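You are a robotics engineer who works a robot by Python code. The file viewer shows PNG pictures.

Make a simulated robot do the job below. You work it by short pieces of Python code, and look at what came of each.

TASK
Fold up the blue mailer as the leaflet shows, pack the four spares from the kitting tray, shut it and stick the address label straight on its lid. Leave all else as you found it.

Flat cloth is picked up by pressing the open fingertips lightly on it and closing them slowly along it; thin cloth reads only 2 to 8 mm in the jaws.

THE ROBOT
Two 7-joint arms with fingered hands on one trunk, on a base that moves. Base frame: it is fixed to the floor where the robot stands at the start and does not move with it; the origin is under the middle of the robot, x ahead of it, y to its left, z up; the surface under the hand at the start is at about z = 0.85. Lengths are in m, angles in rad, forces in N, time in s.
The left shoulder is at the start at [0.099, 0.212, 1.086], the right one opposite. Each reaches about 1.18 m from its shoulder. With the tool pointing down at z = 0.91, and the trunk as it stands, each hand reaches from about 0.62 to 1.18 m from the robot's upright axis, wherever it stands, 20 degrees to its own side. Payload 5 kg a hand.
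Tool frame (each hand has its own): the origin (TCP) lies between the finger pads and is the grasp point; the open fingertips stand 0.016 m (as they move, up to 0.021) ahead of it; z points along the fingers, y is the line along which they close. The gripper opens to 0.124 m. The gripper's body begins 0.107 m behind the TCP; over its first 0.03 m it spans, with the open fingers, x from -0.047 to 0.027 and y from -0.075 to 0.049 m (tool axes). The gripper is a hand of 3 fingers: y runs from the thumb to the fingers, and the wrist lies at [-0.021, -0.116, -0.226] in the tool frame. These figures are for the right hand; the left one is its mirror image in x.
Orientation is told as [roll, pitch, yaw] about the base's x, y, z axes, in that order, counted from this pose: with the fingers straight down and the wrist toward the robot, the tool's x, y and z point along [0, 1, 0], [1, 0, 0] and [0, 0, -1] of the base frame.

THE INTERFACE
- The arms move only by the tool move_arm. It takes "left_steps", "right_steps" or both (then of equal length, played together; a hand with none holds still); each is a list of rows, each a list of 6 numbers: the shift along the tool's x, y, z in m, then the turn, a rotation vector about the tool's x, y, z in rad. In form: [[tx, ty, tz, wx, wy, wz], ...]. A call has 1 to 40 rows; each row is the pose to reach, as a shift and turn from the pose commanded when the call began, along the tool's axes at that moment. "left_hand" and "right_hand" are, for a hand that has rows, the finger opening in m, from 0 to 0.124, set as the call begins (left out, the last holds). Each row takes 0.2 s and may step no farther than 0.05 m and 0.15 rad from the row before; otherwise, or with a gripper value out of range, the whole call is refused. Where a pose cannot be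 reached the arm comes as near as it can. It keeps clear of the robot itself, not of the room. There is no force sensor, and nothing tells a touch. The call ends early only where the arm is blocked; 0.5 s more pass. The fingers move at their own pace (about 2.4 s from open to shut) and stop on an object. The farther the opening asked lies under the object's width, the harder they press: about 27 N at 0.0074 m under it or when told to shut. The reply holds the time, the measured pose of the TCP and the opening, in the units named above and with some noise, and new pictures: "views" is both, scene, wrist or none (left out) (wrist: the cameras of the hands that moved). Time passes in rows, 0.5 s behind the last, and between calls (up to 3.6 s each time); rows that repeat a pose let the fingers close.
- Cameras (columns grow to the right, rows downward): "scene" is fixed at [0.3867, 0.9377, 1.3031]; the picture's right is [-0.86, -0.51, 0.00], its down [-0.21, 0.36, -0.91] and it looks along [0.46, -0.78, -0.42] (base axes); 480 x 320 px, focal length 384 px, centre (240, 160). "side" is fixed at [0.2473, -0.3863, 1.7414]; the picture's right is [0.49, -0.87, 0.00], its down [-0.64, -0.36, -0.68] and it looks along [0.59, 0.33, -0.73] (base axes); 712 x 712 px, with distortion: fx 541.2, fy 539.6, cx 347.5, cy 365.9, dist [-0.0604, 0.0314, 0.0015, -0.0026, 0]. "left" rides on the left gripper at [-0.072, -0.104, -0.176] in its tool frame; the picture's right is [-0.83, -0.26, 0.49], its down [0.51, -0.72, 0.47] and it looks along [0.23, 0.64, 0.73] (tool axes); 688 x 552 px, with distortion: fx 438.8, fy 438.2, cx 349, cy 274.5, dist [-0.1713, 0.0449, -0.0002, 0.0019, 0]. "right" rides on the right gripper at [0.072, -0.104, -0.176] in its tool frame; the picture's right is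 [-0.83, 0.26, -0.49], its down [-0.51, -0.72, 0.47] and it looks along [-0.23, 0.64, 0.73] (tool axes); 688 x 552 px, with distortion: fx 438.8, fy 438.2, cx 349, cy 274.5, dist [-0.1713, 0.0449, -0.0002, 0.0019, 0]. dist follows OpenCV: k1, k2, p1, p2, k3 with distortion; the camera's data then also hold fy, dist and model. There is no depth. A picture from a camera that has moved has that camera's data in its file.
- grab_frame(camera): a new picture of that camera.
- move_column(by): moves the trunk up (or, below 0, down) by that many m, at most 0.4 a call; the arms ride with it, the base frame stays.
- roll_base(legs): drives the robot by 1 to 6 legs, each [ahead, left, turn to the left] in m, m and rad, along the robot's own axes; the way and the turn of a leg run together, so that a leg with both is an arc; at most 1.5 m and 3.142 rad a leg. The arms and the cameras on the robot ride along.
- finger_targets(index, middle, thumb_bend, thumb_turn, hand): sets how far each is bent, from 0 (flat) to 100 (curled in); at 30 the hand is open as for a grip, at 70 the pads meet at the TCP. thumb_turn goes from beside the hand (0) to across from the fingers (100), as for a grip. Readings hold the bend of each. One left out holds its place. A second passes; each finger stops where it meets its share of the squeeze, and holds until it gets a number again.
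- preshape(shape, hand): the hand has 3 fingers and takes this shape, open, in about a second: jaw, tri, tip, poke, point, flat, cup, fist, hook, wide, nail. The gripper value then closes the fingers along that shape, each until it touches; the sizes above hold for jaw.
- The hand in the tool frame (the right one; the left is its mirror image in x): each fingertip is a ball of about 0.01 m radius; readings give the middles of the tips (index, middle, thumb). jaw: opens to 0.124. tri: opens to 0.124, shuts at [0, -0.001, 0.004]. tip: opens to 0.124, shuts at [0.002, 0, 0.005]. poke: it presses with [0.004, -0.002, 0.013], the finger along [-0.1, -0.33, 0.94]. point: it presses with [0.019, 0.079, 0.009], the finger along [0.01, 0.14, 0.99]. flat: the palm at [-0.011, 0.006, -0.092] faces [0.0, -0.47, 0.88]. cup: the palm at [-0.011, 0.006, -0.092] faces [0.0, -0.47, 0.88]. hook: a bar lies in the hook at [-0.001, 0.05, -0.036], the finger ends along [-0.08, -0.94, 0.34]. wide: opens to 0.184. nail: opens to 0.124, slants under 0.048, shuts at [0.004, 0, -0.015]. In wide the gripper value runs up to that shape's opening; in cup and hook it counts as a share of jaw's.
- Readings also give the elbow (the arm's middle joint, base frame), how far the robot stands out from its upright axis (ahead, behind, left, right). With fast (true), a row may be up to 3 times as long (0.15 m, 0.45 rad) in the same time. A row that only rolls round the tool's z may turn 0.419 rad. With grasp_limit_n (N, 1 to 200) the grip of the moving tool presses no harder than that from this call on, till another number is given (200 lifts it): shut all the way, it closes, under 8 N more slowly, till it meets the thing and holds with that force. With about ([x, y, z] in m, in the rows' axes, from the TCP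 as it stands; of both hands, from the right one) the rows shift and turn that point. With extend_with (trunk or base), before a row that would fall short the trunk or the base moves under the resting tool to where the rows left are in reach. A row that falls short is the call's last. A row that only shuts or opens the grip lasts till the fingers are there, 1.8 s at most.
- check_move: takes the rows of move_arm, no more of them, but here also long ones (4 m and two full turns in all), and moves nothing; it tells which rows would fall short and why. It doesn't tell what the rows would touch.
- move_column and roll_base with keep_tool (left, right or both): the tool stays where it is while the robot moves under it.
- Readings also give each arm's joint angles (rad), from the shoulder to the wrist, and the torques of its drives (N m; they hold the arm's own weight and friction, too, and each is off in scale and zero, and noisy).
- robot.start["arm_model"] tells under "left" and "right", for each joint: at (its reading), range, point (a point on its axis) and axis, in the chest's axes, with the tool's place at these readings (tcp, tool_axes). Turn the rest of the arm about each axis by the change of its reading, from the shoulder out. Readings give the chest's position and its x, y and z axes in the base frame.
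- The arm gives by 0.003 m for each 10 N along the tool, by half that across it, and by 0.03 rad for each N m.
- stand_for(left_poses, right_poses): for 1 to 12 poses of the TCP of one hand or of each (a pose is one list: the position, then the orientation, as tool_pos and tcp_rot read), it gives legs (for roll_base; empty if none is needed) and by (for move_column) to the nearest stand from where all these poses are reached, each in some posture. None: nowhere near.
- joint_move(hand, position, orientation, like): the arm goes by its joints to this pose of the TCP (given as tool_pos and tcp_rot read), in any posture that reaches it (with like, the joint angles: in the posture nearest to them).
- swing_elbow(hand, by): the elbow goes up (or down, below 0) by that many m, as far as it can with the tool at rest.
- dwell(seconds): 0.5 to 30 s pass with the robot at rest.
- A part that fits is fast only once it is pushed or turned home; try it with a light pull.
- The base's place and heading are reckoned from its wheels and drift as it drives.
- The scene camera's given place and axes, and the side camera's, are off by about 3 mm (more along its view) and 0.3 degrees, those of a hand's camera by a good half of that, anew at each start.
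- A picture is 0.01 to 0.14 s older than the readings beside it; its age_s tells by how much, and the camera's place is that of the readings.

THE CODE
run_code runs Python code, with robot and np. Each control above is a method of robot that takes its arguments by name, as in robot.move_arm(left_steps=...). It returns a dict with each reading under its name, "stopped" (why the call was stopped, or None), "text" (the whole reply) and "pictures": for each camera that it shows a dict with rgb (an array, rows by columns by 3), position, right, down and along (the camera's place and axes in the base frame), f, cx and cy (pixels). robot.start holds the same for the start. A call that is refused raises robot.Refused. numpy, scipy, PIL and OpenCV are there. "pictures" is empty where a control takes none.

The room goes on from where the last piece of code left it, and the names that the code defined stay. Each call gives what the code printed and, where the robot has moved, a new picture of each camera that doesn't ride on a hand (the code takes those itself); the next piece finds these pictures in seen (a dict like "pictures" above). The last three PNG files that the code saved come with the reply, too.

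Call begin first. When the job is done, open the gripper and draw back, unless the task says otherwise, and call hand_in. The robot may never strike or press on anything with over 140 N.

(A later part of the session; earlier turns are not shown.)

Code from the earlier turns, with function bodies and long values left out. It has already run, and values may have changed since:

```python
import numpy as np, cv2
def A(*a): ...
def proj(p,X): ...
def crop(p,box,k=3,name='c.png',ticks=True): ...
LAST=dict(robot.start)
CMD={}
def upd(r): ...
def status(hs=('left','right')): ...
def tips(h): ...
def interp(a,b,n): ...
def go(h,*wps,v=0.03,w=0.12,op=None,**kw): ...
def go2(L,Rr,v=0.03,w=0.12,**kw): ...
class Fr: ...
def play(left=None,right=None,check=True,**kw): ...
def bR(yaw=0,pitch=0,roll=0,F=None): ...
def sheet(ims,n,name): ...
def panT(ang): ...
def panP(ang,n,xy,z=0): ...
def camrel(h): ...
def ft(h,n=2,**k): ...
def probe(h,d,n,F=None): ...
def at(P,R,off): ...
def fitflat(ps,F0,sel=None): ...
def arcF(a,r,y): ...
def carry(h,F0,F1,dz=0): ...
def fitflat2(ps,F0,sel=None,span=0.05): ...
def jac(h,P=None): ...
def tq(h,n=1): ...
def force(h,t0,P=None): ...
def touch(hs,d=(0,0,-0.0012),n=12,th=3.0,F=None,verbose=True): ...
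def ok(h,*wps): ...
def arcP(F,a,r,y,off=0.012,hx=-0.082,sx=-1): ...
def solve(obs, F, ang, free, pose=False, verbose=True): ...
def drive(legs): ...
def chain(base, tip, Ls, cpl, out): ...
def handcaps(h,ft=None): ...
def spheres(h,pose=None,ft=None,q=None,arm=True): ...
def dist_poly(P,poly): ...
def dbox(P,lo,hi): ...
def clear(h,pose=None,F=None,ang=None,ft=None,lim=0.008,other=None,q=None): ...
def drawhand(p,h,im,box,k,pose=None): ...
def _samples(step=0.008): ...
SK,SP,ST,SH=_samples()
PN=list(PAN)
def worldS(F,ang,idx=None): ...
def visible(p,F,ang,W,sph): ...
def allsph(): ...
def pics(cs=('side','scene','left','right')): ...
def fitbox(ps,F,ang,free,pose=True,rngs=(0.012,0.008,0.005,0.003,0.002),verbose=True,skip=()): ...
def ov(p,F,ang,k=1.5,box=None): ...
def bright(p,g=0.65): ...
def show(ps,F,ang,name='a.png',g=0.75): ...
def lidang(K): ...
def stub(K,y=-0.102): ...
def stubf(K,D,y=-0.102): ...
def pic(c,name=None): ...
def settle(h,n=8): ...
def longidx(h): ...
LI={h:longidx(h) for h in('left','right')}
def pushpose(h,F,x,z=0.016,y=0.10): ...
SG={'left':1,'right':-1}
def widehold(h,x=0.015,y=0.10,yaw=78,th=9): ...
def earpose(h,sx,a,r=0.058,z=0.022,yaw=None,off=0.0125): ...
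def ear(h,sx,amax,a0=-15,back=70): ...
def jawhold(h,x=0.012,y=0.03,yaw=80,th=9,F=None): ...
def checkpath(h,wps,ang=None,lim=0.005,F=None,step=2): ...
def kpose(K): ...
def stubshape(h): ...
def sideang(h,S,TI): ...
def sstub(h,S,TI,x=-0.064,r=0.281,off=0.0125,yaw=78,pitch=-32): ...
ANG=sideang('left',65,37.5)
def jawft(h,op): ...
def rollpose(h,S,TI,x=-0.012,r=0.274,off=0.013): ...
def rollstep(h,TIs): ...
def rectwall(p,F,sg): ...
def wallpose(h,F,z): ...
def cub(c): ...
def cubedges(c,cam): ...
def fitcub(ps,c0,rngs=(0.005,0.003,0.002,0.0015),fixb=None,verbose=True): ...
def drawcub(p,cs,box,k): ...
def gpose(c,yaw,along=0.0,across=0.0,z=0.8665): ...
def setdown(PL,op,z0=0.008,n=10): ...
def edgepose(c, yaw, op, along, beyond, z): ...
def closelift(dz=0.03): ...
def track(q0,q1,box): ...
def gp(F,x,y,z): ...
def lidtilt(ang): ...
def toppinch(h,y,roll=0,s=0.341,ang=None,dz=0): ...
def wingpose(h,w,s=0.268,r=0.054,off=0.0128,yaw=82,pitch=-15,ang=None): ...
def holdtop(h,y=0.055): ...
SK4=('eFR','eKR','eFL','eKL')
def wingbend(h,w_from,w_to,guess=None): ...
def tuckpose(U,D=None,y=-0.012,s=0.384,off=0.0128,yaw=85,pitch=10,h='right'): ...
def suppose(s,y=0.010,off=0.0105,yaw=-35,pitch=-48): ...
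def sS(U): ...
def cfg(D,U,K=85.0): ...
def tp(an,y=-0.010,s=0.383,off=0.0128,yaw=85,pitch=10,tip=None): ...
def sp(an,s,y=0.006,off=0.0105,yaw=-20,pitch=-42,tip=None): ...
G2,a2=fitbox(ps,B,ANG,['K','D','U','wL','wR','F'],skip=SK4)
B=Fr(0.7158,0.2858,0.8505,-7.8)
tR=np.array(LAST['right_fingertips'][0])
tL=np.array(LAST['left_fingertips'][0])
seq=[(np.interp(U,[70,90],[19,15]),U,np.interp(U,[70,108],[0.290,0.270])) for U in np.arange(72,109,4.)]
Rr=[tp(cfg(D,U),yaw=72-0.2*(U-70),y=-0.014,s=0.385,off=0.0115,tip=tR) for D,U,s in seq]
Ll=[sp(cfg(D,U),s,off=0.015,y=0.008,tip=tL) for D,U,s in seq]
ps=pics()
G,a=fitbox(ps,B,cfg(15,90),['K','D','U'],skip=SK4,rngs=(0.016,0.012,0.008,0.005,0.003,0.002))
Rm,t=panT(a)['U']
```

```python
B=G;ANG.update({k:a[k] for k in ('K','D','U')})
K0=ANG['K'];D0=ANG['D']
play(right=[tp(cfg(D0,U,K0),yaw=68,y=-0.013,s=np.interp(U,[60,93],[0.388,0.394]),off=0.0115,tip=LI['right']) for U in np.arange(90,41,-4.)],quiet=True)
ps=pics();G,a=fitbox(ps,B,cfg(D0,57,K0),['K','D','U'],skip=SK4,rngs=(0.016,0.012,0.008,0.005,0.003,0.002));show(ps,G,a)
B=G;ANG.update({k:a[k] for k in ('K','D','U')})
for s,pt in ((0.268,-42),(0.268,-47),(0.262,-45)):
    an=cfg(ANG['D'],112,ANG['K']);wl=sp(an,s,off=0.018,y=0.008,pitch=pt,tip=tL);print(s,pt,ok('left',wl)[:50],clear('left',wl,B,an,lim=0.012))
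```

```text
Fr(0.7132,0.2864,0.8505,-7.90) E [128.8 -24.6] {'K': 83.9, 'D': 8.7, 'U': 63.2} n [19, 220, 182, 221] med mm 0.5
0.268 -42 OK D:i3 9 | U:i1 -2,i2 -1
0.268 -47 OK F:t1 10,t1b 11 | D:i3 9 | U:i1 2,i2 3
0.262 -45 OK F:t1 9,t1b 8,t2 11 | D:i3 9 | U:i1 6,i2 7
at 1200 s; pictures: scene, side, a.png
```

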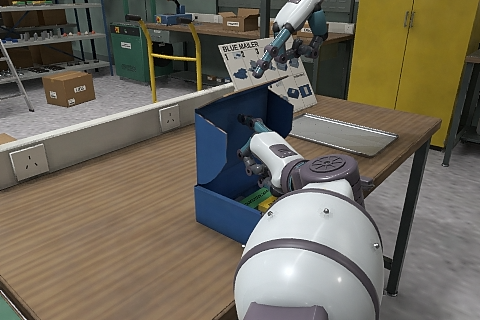

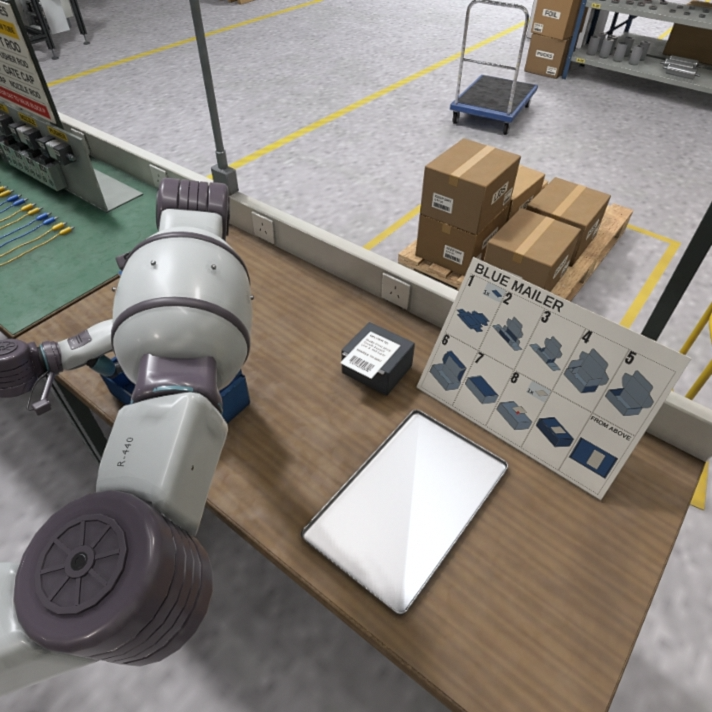

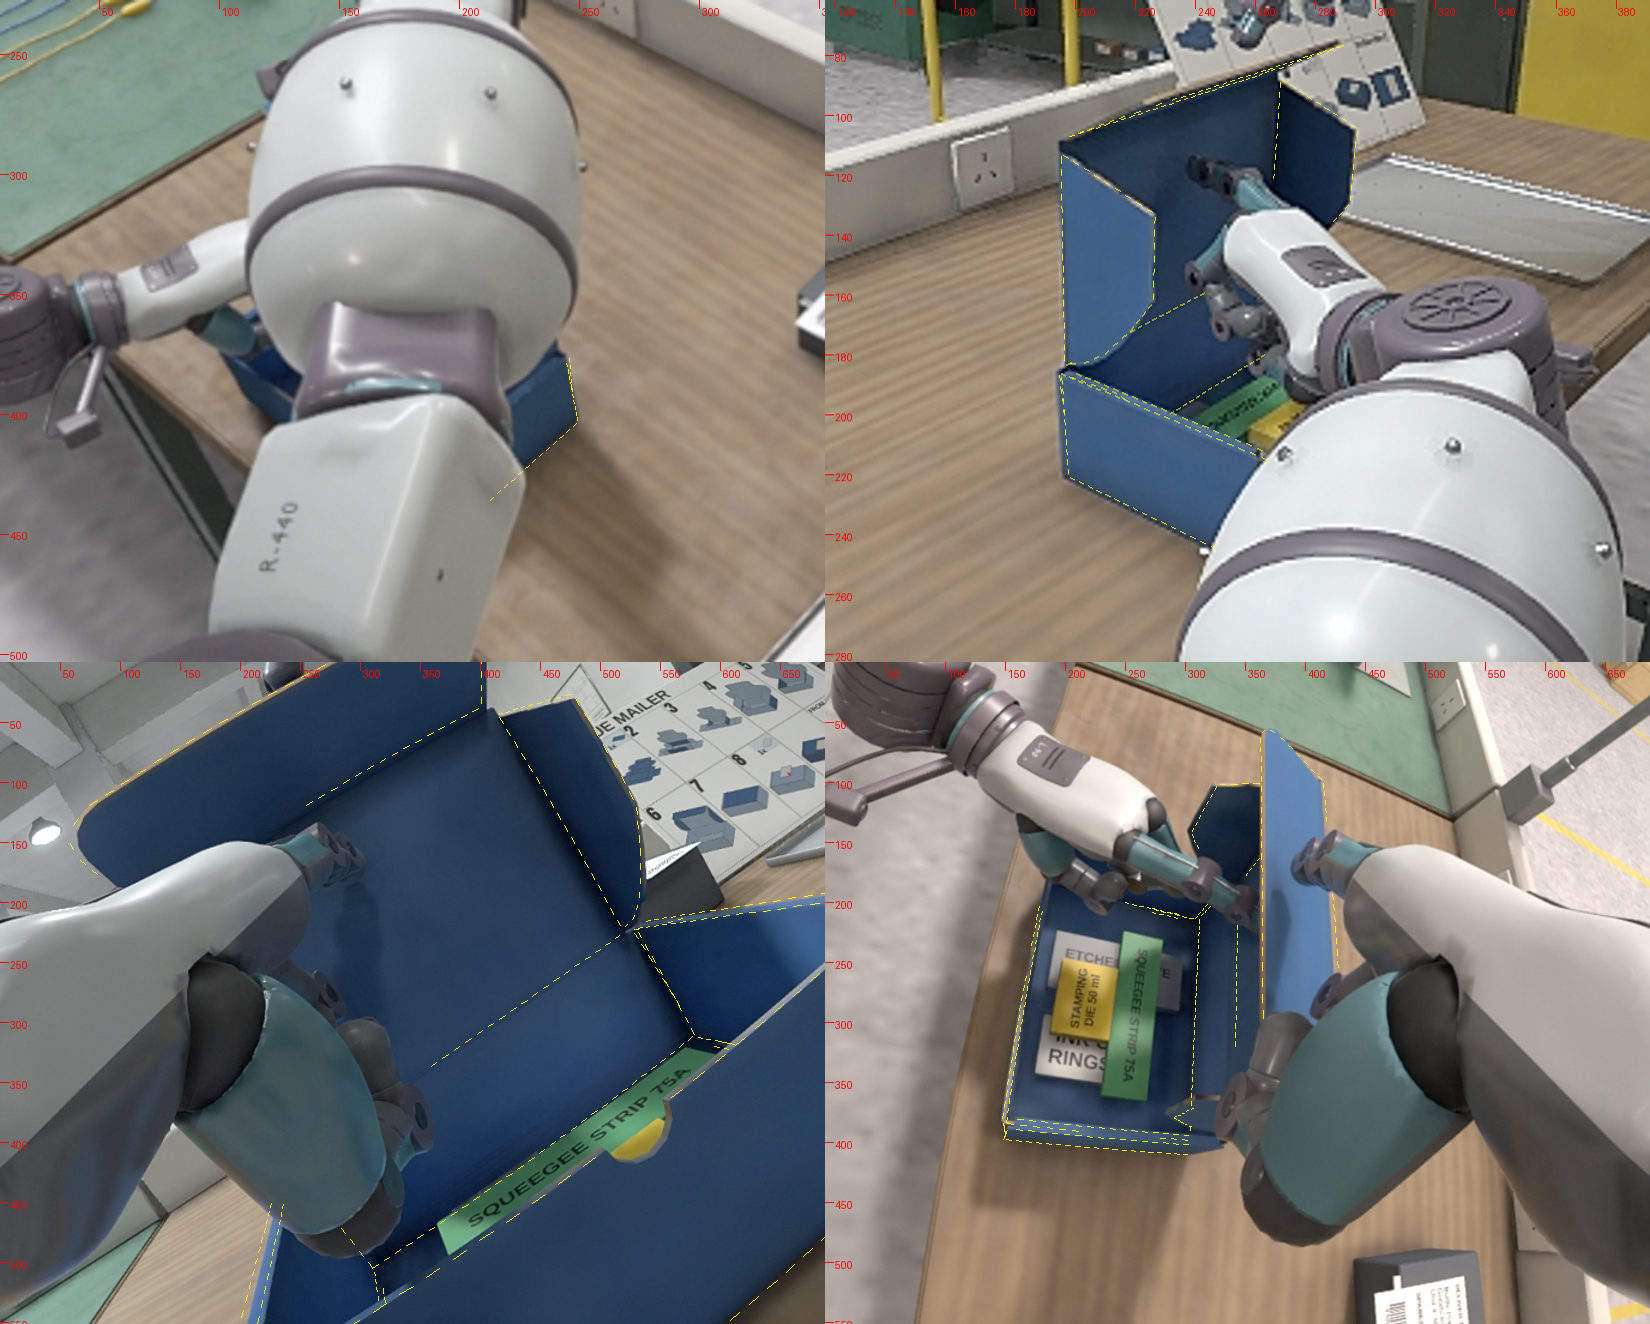

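```python
wr=[CMD['right'][0]+B.R@A(0,-0.05,0.04),(B.w(-0.02,-0.30,0.30),bR(78,-5,F=B)),(B.w(0.0,-0.30,0.17),bR(78,-15,F=B))]
print(checkpath('right',wr),ok('right',*wr));go('right',*wr,quiet=True)
p,R=CMD['left']
wl=[(p+B.R@A(-0.015,0,0.03),R),(p+B.R@A(-0.065,0.0,0.05),bR(-22,-36,F=B)),(B.w(-0.09,0.11,0.24),bR(-45,-20,F=B)),(B.w(-0.04,0.17,0.32),bR(-75,5,F=B))]
good=checkpath('left',wl,lim=0.006,step=1);t=ok('left',*wl);print(good,t)
if good and t=='OK':
    go('left',*wl,v=0.02,quiet=True)
    ps=pics();G,a=fitbox(ps,B,ANG,['F','K','D','U','wL','wR'],skip=SK4);show(ps,G,a)
```

```text
True OK
True OK
Fr(0.7154,0.2870,0.8505,-8.05) E [130.8 -23.6] {'F': 86.8, 'K': 88.6, 'D': 2.6, 'U': 63.2, 'wL': 97.4, 'wR': 95.1} n [377, 0, 271, 354] med mm 0.46
at 1207 s; pictures: scene, side, a.png
```

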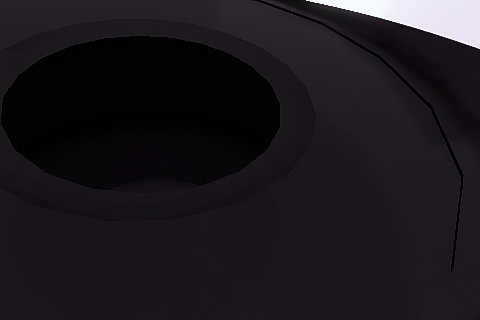

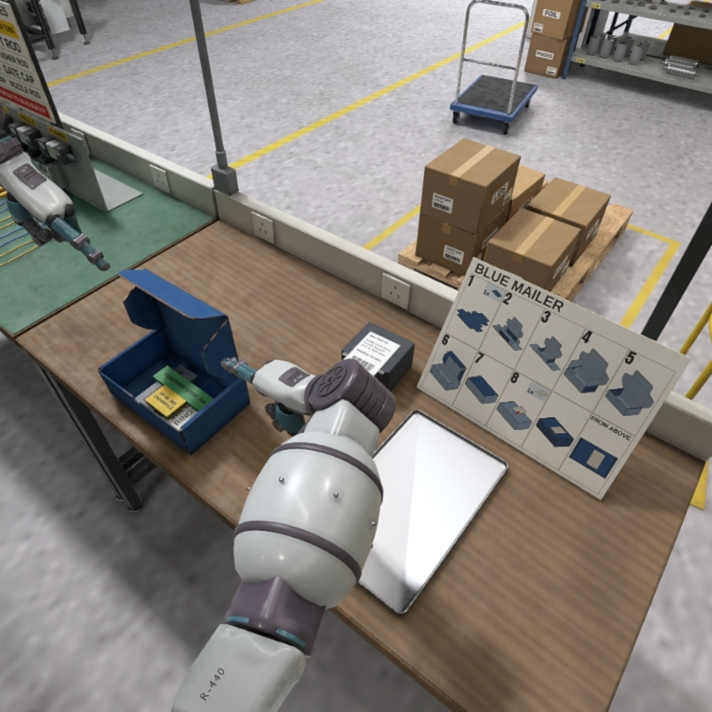

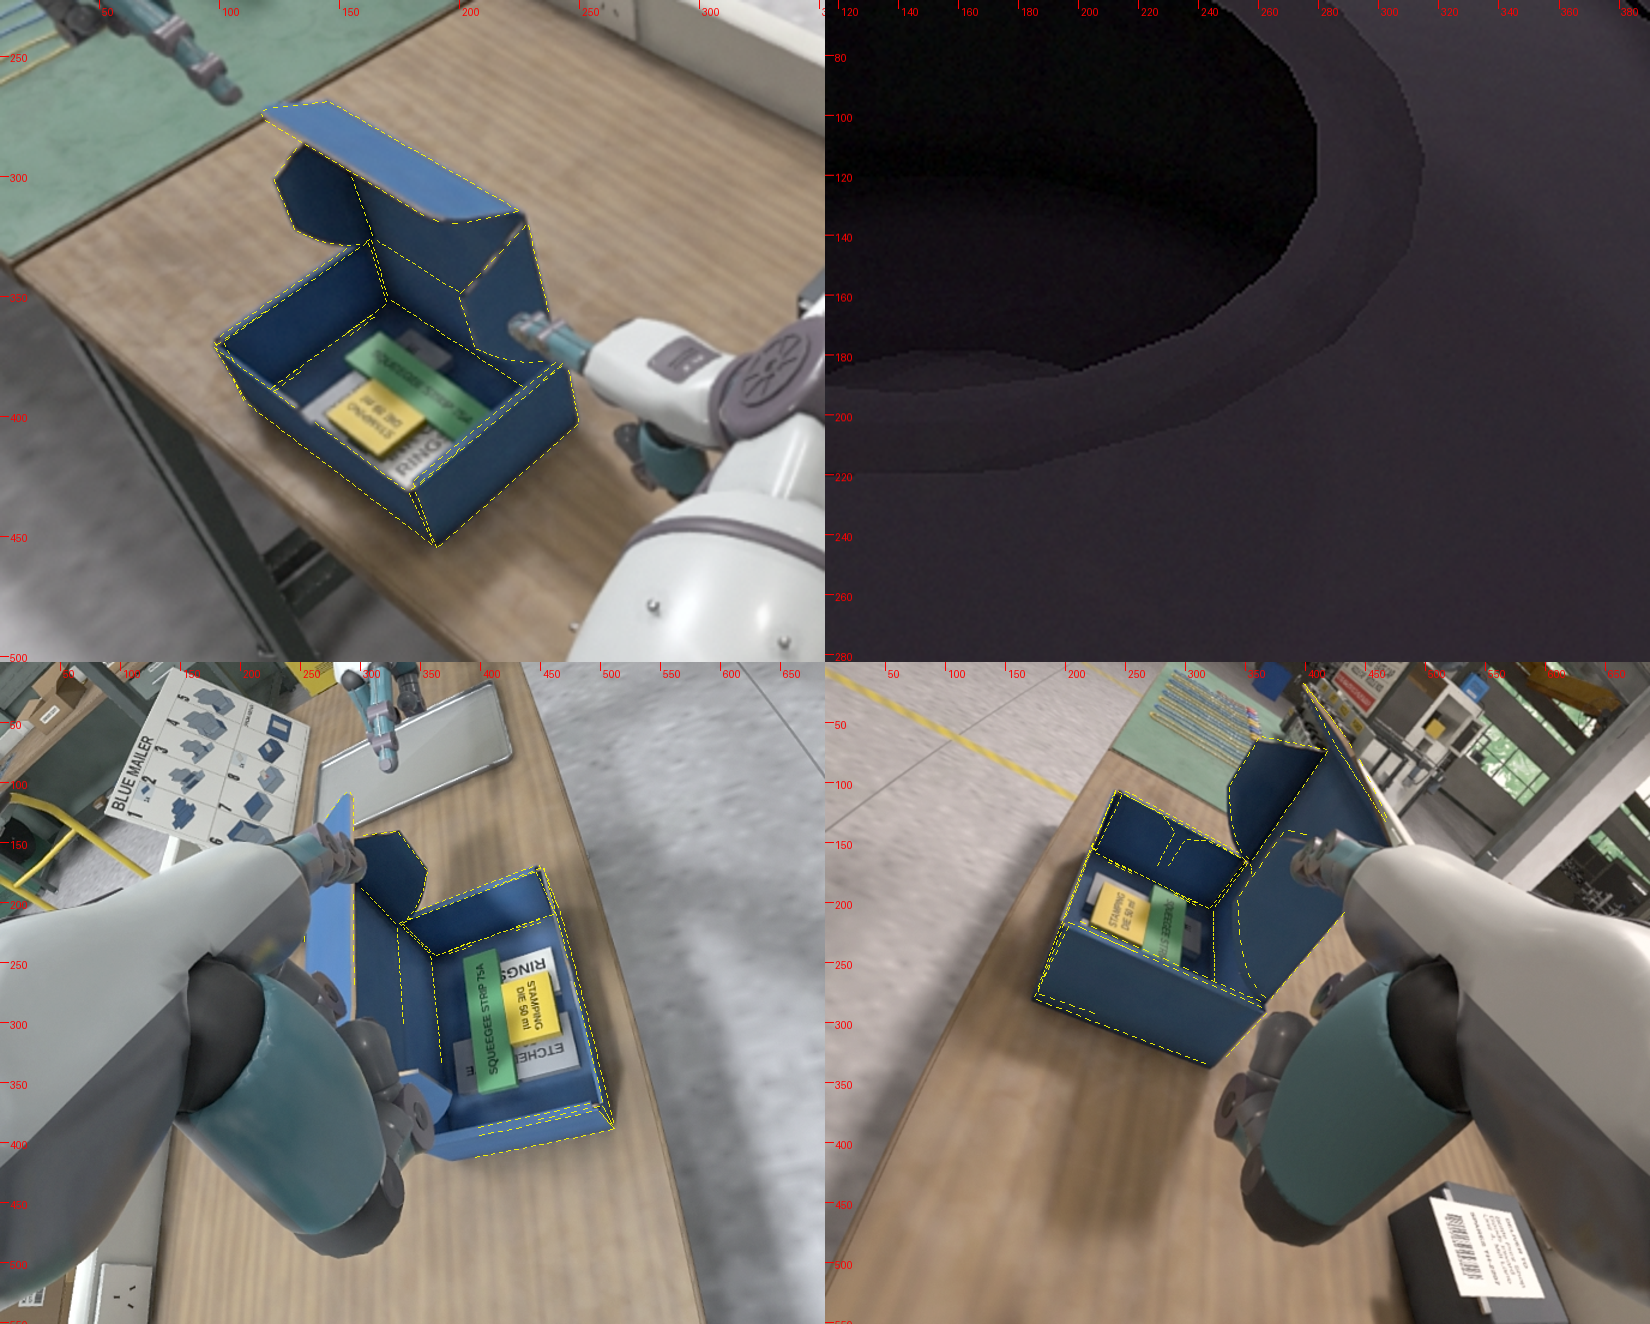

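```python
CS=A(0.3867,0.9377,1.3031)
def camdist():
    _,P_,r_=spheres('left');return round(float((np.linalg.norm(P_-CS,axis=1)-r_).min()),3)
print(camdist(),LAST['left_elbow'] if 'left_elbow' in LAST else [k for k in LAST if 'elbow' in k])
r=upd(robot.swing_elbow(hand='left',by=-0.18));print(r['stopped'],camdist(),LAST.get('left_elbow'));status(['left'])
ps=pics();G,a=fitbox(ps,G,a,['F','K','D','U','wL','wR'],skip=SK4);show(ps,G,a)
```

```text
0.015 [0.4424, 0.884, 1.2658]
None 0.213 [0.4835, 0.7767, 1.09]
left p [0.6976 0.4618 1.1708] rpy [  0.    4.9 -82.9] err mm [0.7 1.5 0.3] deg [-0.1 -0.  -0. ] op 0.1089 bend [0.0, 93.0, 100.0, 100.0] q [ 1.69  0.58 -0.5   1.64  1.47 -1.9  -0.39]
Fr(0.7158,0.2867,0.8505,-8.10) E [131.3 -23.8] {'F': 86.4, 'K': 89.6, 'D': 1.4, 'U': 63.9, 'wL': 97.6, 'wR': 94.7} n [378, 97, 273, 361] med mm 0.43
at 1209 s; pictures: scene, side, a.png
```

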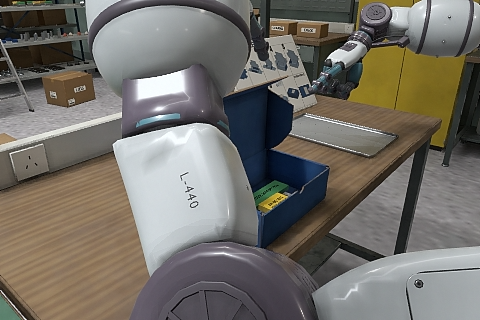

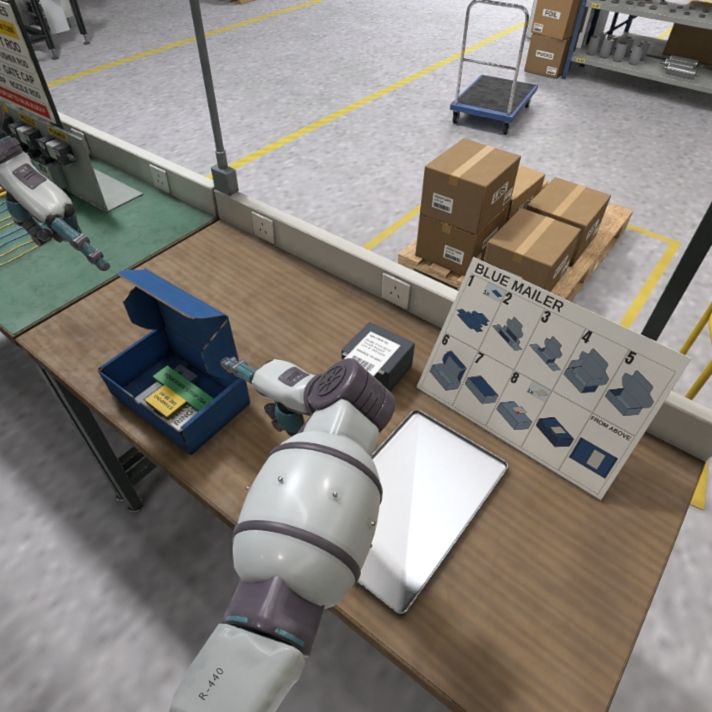

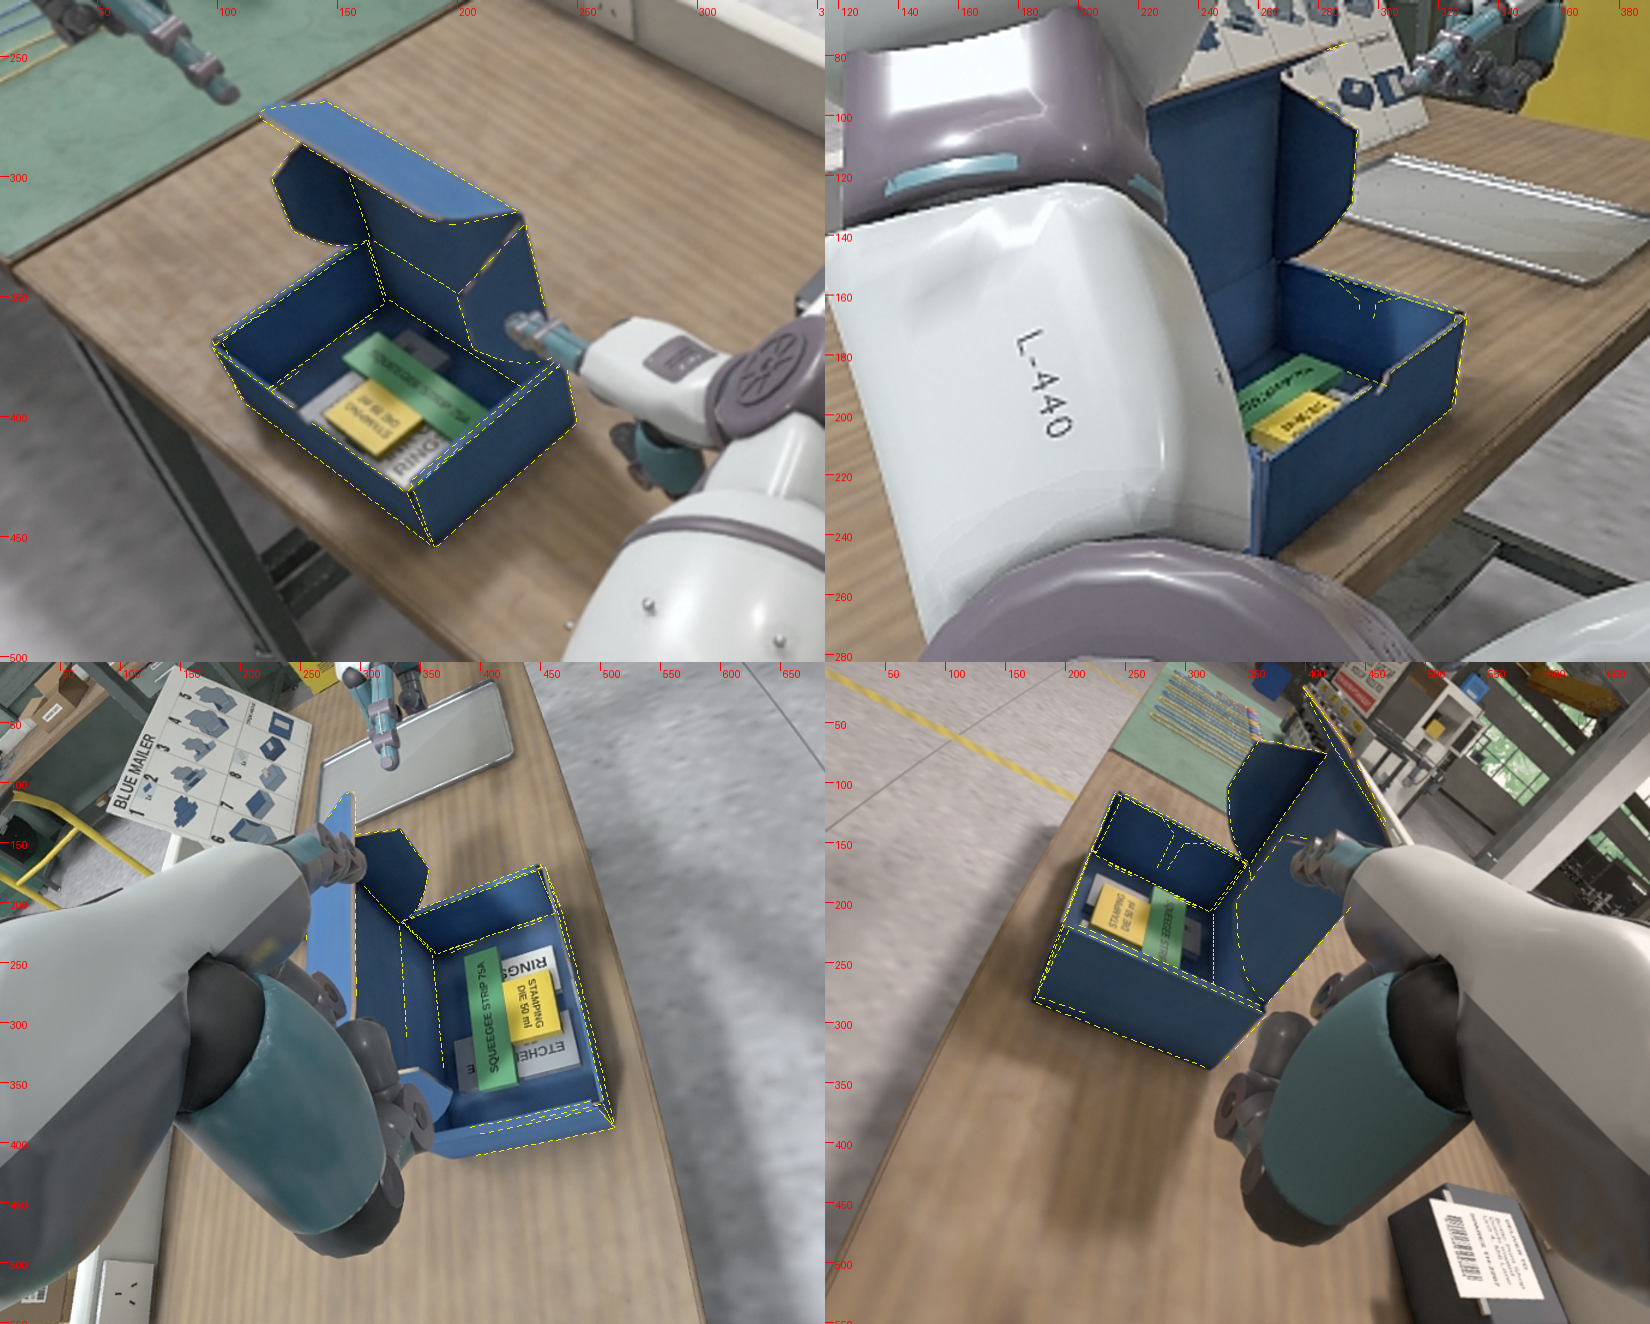

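```python
B=Fr(0.7150,0.2868,0.8505,-8.05);ANG.update(F=86.7,K=86.5,D=4.5,U=63.5,wL=97.4,wR=94.5)
def lp(an,pan,s,y=0.03,off=0.0125,yaw=-70,pitch=5,tip=None):
    return at(B.w(panP(an,pan,(s,y),-off)),bR(yaw,pitch,F=B),LI['left'] if tip is None else tip)
def c1(D): return cfg(D,np.interp(D,[4.5,20],[63.5,68]),np.interp(D,[4.5,30],[86.5,88]))
Ds=list(np.arange(6,53,3.))
Ll=[lp(c1(D),'U',0.343+0.0105*np.radians(D-4.5)) for D in Ds];Rr=[wingpose('right',100.5,s=0.280,r=0.046,ang=c1(D)) for D in Ds]
for D,wl,wr in list(zip(Ds,Ll,Rr))[::3]:
    an=dict(c1(D),wR=100);print(D,ok('left',wl)[:40],clear('left',wl,B,an,other=spheres('right',wr),lim=0.01),'||',ok('right',wr)[:40],clear('right',wr,B,an,lim=0.01))
l0=lp(ANG,'U',0.343,off=0.03);l1=lp(ANG,'U',0.343,off=0.0135);r0=wingpose('right',80,s=0.280,r=0.046);r1=wingpose('right',100.5,s=0.280,r=0.046)
checkpath('left',[l0]);checkpath('right',[r0])
go2([l0],[r0],v=0.025,quiet=True);go2([l1],[r1],v=0.006,quiet=True);print(camdist())
play(left=Ll[:9],right=Rr[:9],quiet=True)
ps=pics();G,a=fitbox(ps,B,dict(c1(Ds[8]),wR=99),['K','D','U','wL','wR'],skip=SK4);show(ps,G,a);print(camdist())
```

```text
6.0 OK U:i3 1 || OK wR:i3 1
15.0 OK U:i3 2 || OK wR:i3 1
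24.0 OK U:i3 2 || OK wR:i3 1
33.0 OK U:i3 2 || OK wR:i3 1
42.0 OK U:i3 2 || OK wR:i3 1
51.0 OK U:i3 2 || OK wR:i3 1
0.218
Fr(0.7150,0.2866,0.8505,-7.95) E [130.5 -24.1] {'K': 84.6, 'D': 31.5, 'U': 72.6, 'wL': 104.0, 'wR': 92.5} n [210, 84, 174, 267] med mm 0.47
0.211
at 1216 s; pictures: scene, side, a.png
```

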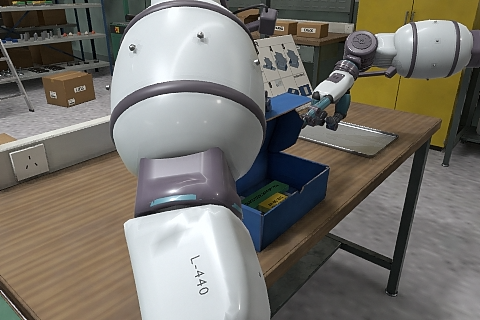

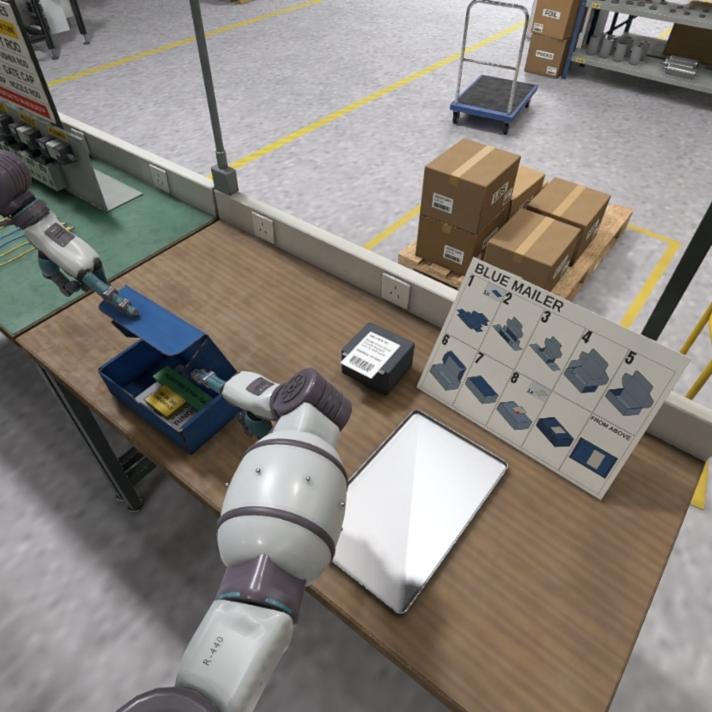

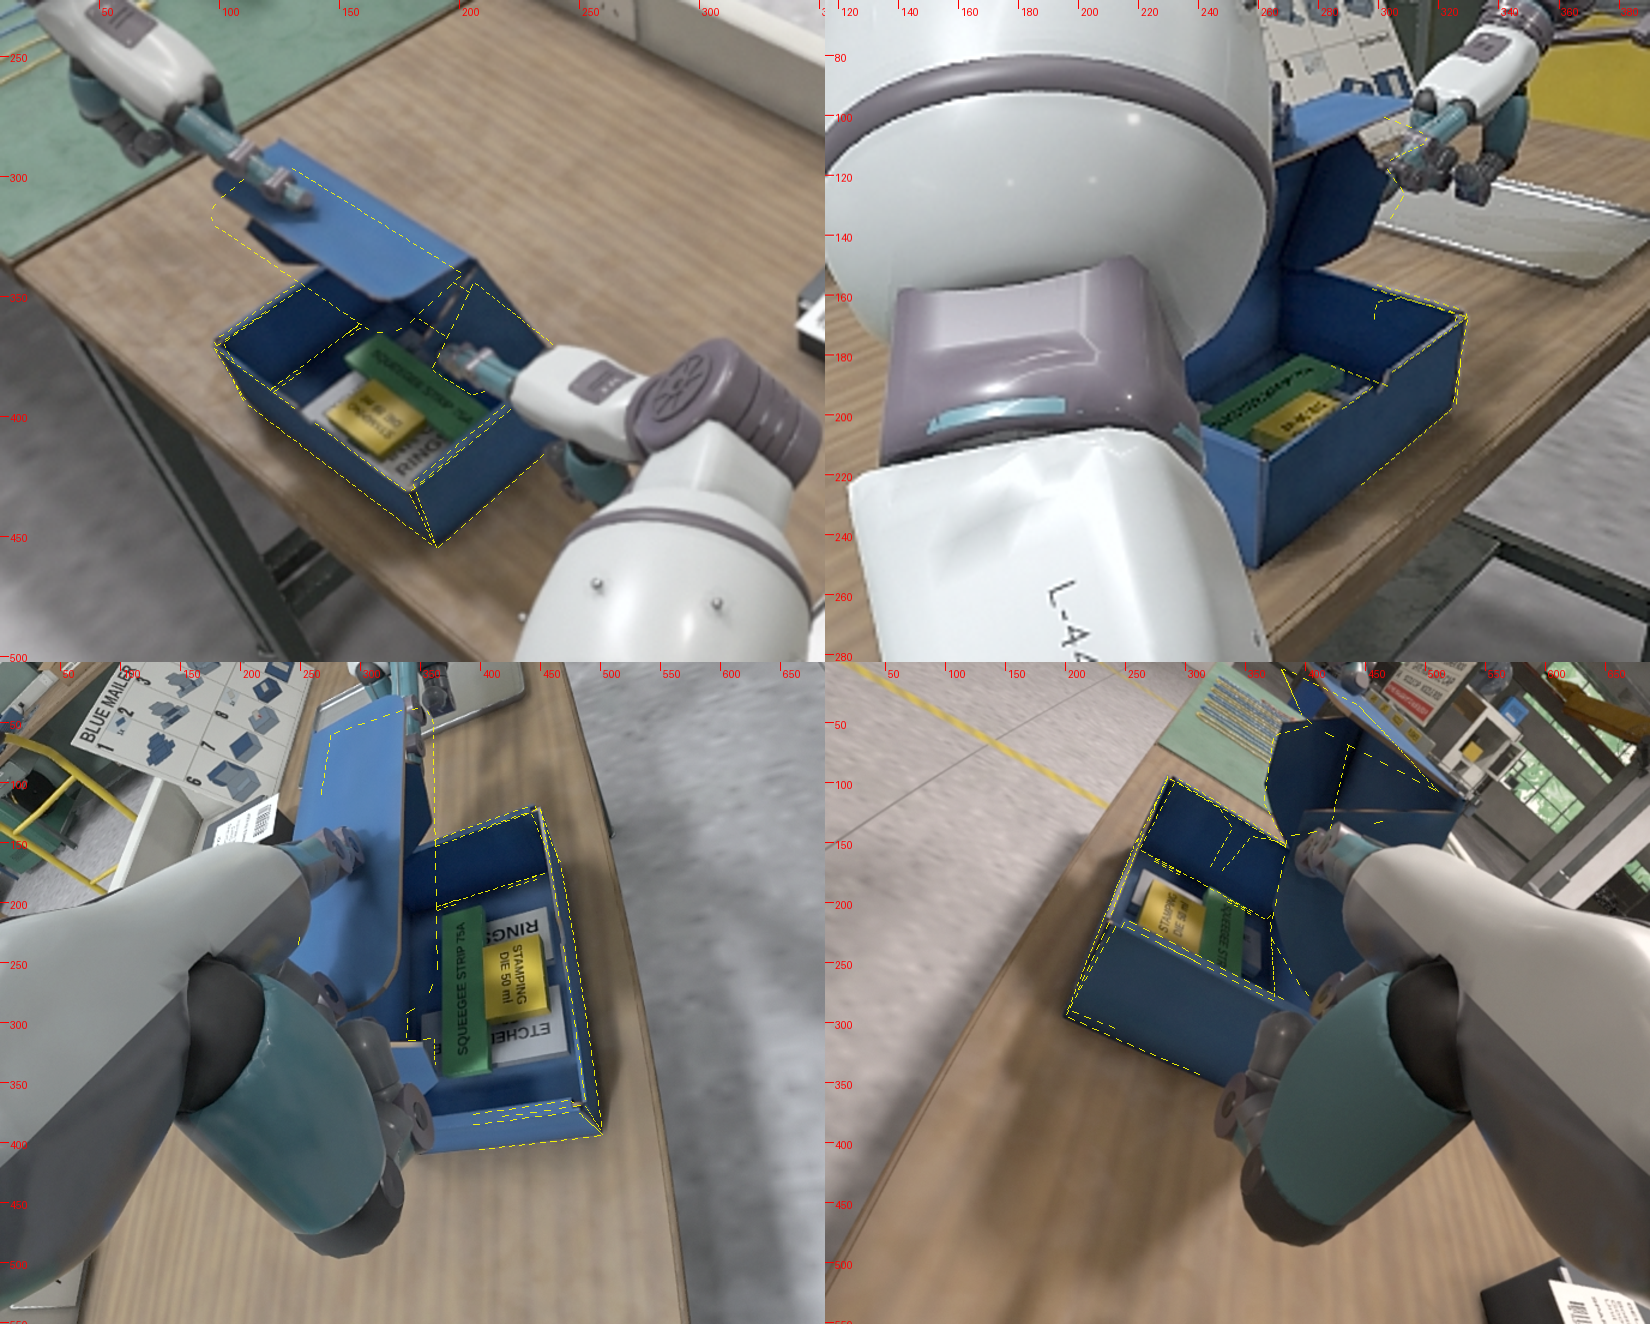

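```python
import itertools
def gridfit(ps,F,ang,grid,names=('D','U','wL','wR'),top=3):
    gs=[]
    for p in ps:
        im=cv2.GaussianBlur(np.sqrt(p['rgb'].astype(np.float32)+4),(0,0),1.6);gs.append((cv2.Sobel(im,cv2.CV_32F,1,0)/8,cv2.Sobel(im,cv2.CV_32F,0,1)/8))
    idx=np.where(np.isin(SK,[PN.index(n) for n in names]))[0];out=[]
    W0,_=worldS(F,ang);vis=[visible(p,F,ang,W0,p['sph'])[idx] for p in ps]
    for v in itertools.product(*grid.values()):
        a=dict(ang,**dict(zip(grid,map(float,v))));W,Tn=worldS(F,a,idx);s=0
        for p,(gx,gy),vi in zip(ps,gs,vis):
            uv=proj(p,W);ut=proj(p,W+Tn*0.001)-uv;ut/=np.linalg.norm(ut,axis=1,keepdims=True)+1e-9;H,Wd=gx.shape[:2]
            k=vi&(uv[:,0]>2)&(uv[:,0]<Wd-2)&(uv[:,1]>2)&(uv[:,1]<H-2);u=uv[k].round().astype(int)
            g=np.linalg.norm(gx[u[:,1],u[:,0]]*ut[k,1:2]-gy[u[:,1],u[:,0]]*ut[k,0:1],axis=1);s+=np.minimum(g,0.6).sum()
        out.append((s,v))
    out.sort(reverse=True);print([(round(float(s),1),tuple(map(float,v))) for s,v in out[:top]])
    return dict(ang,**dict(zip(grid,map(float,out[0][1]))))
def lidfit(ps,guess,dD=14,dU=16,free=('K','D','U','wL','wR'),name='a.png'):
    a=gridfit(ps,B,guess,{'D':guess['D']+np.arange(-dD,dD+.1,1.),'U':guess['U']+np.arange(-dU,dU+.1,2.)})
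    G,a=fitbox(ps,B,a,list(free),skip=SK4,rngs=(0.005,0.003,0.002));show(ps,G,a,name)
    for h in SG:
        o=[]
        for n in ('D','U'): Rm,t=panT(a)[n];o.append(((G.l(tips(h)[0])-t)@Rm*1000).round(1).tolist())
        print(h,'ball in D,U frames',o,'defl',((np.array(LAST[h+'_fingertips'][0])-LI[h])*1000).round(1))
    return G,a
G,a=lidfit(ps,dict(ANG,K=86,D=25,U=66,wR=99));status()
```

```text
[(137.2, (25.0, 68.0)), (136.4, (25.0, 70.0)), (135.0, (25.0, 72.0))]
Fr(0.7149,0.2868,0.8505,-7.90) E [130.3 -23.9] {'K': 88.9, 'D': 20.7, 'U': 69.4, 'wL': 96.7, 'wR': 100.9} n [285, 79, 241, 290] med mm 0.47
left ball in D,U frames [[353.0, 20.9, 39.4], [371.4, 20.9, -12.8]] defl [ -3.9   8.2 -12.2]
right ball in D,U frames [[272.0, -120.2, 62.9], [364.8, -120.2, 71.3]] defl [ 0.5  0.9 -0.8]
left p [0.6937 0.4411 1.068 ] rpy [  0.2   4.8 -78.2] err mm [-1.3  1.   1.2] deg [-0.2 -0.2 -0.1] op 0.1166 bend [0.0, 93.0, 100.0, 100.0] q [ 1.58  0.68 -0.65  1.74  1.44 -1.66 -0.34]
right p [0.6727 0.0603 0.9539] rpy [ -0.2 -14.8  74. ] err mm [0.8 1.4 0. ] deg [-0.3 -0.2  0. ] op 0.1062 bend [0.0, 93.0, 100.0, 97.0] q [ 1.92  0.93 -1.5   1.46  2.31 -1.05 -1.2 ]
at 1216 s; pictures: a.png
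```

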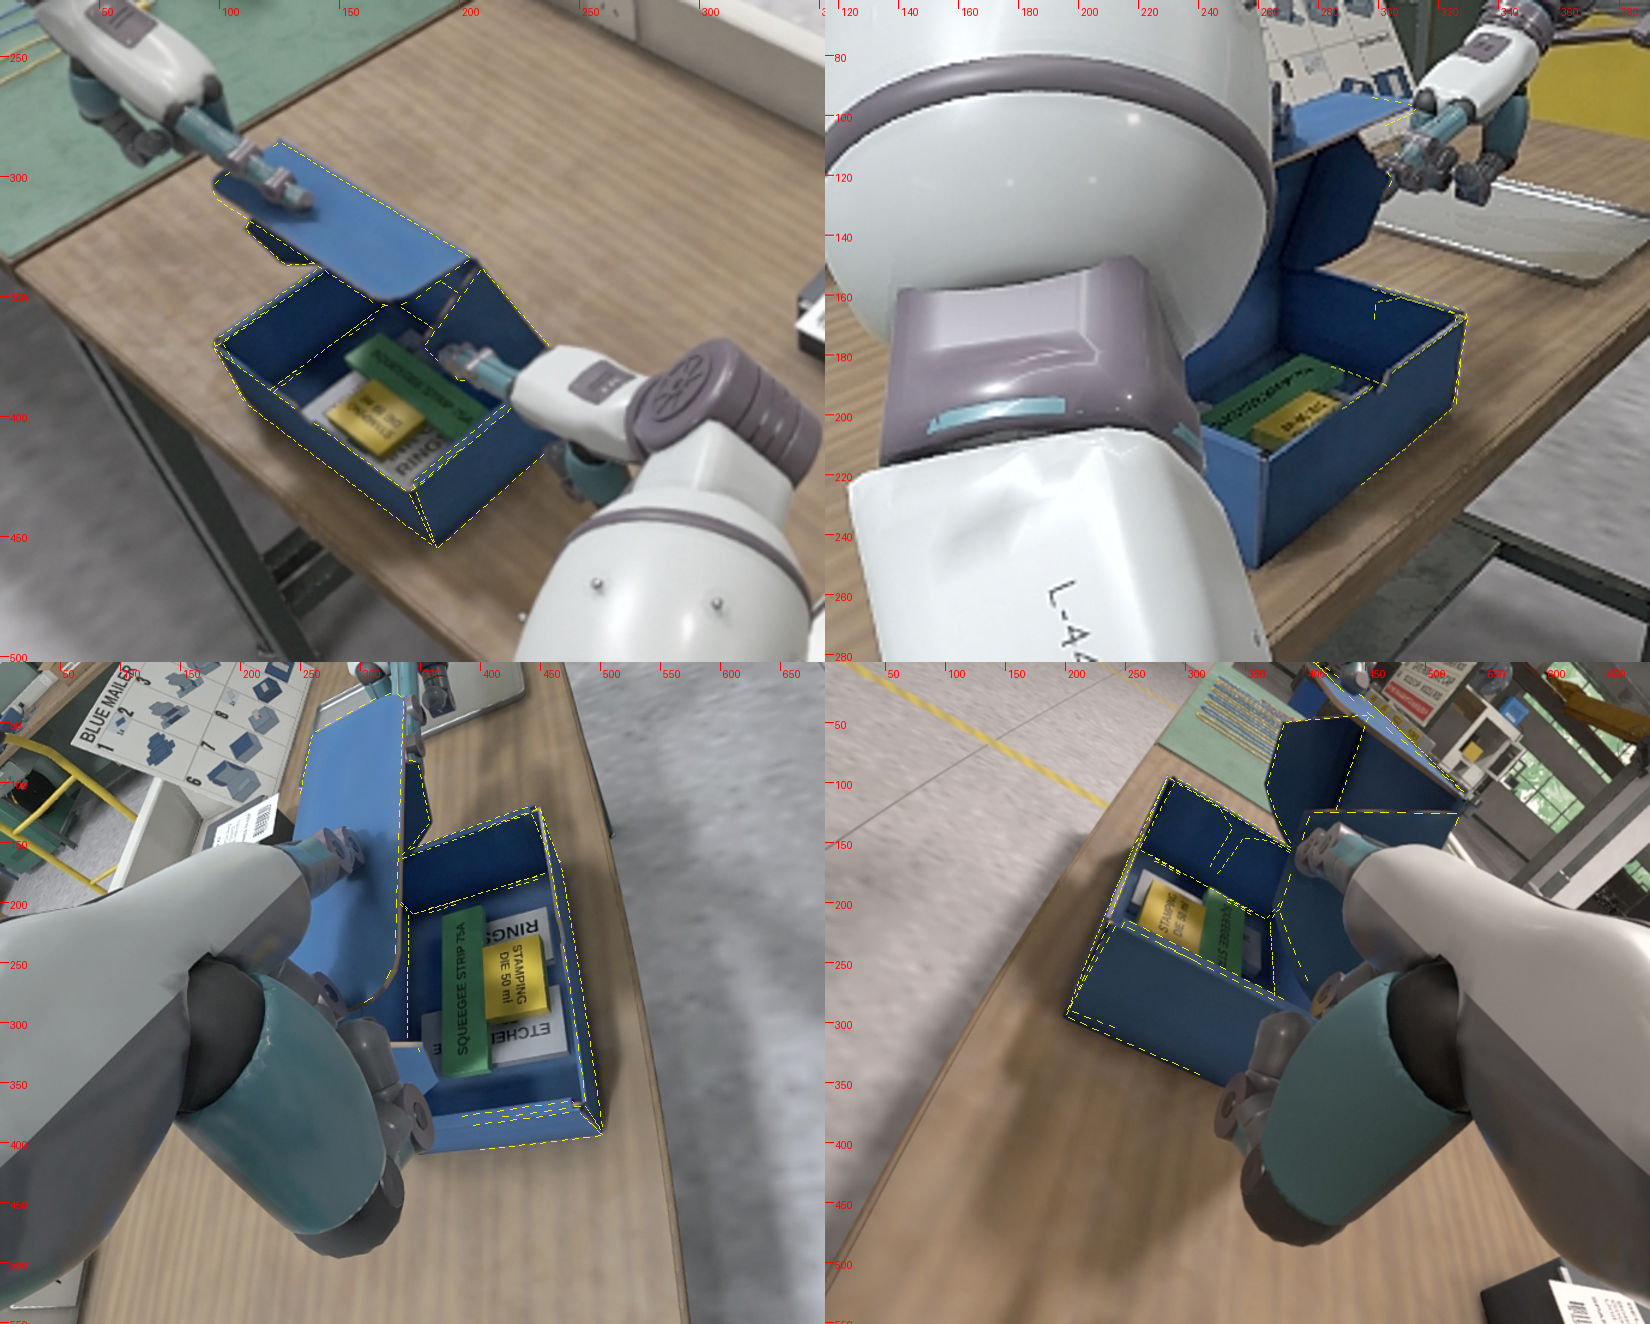

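```python
B=Fr(0.7150,0.2868,0.8505,-7.95);ANG.update(K=88,D=21.6,U=69.4,wL=97,wR=100)
def tipnow(h): return np.array(LAST[h+'_fingertips'][0])
for D in np.arange(24,49,3.):
    an=cfg(D,np.interp(D,[21.6,45],[69.4,74]),88)
    wl=lp(an,'U',0.371+0.006*np.radians(D-21.6),y=0.021,off=0.0122,tip=tipnow('left'));wr=wingpose('right',100.5,s=0.278,r=np.interp(D,[21,36],[0.060,0.050]),ang=an)
    play(left=interp(CMD['left'],wl,2),right=interp(CMD['right'],wr,2),quiet=True)
    print(D,((tipnow('left')-LI['left'])*1000).round(1),((tipnow('right')-LI['right'])*1000).round(1))
ps=pics();G,a=lidfit(ps,an)
```

```text
24.0 [ 7.5  5.8 -8.7] [ 0.9  1.3 -2.7]
27.0 [ 7.6  3.7 -6.3] [ 0.1 -0.3  1. ]
30.0 [ 8.5 -4.4  5.5] [ 0.6 -0.2  0.7]
33.0 [-0.7  3.1 -4. ] [-0.7  1.1 -2.1]
36.0 [ 1.  -0.1 -1.3] [-0.3 -0.7 -0.1]
39.0 [0.4 0.7 0.2] [-0.3 -0.7 -0.1]
42.0 [0.4 0.7 0.2] [-0.3 -0.7 -0.1]
45.0 [0.4 0.7 0.2] [-0.3 -0.7 -0.1]
48.0 [0.4 0.7 0.2] [-0.3 -0.7 -0.1]
[(96.0, (61.0, 90.0)), (94.6, (61.0, 84.0)), (94.6, (62.0, 88.0))]
Fr(0.7152,0.2867,0.8505,-8.03) E [130.7 -23.9] {'K': 88.9, 'D': 59.7, 'U': 90.2, 'wL': 107.1, 'wR': 99.7} n [220, 0, 115, 180] med mm 0.51
left ball in D,U frames [[354.8, 20.3, 2.3], [326.7, 20.3, -30.3]] defl [0.4 0.7 0.2]
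right ball in D,U frames [[284.5, -120.9, 24.7], [349.3, -120.9, 39.9]] defl [-0.3 -0.7 -0.1]
at 1225 s; pictures: scene, side, a.png
```

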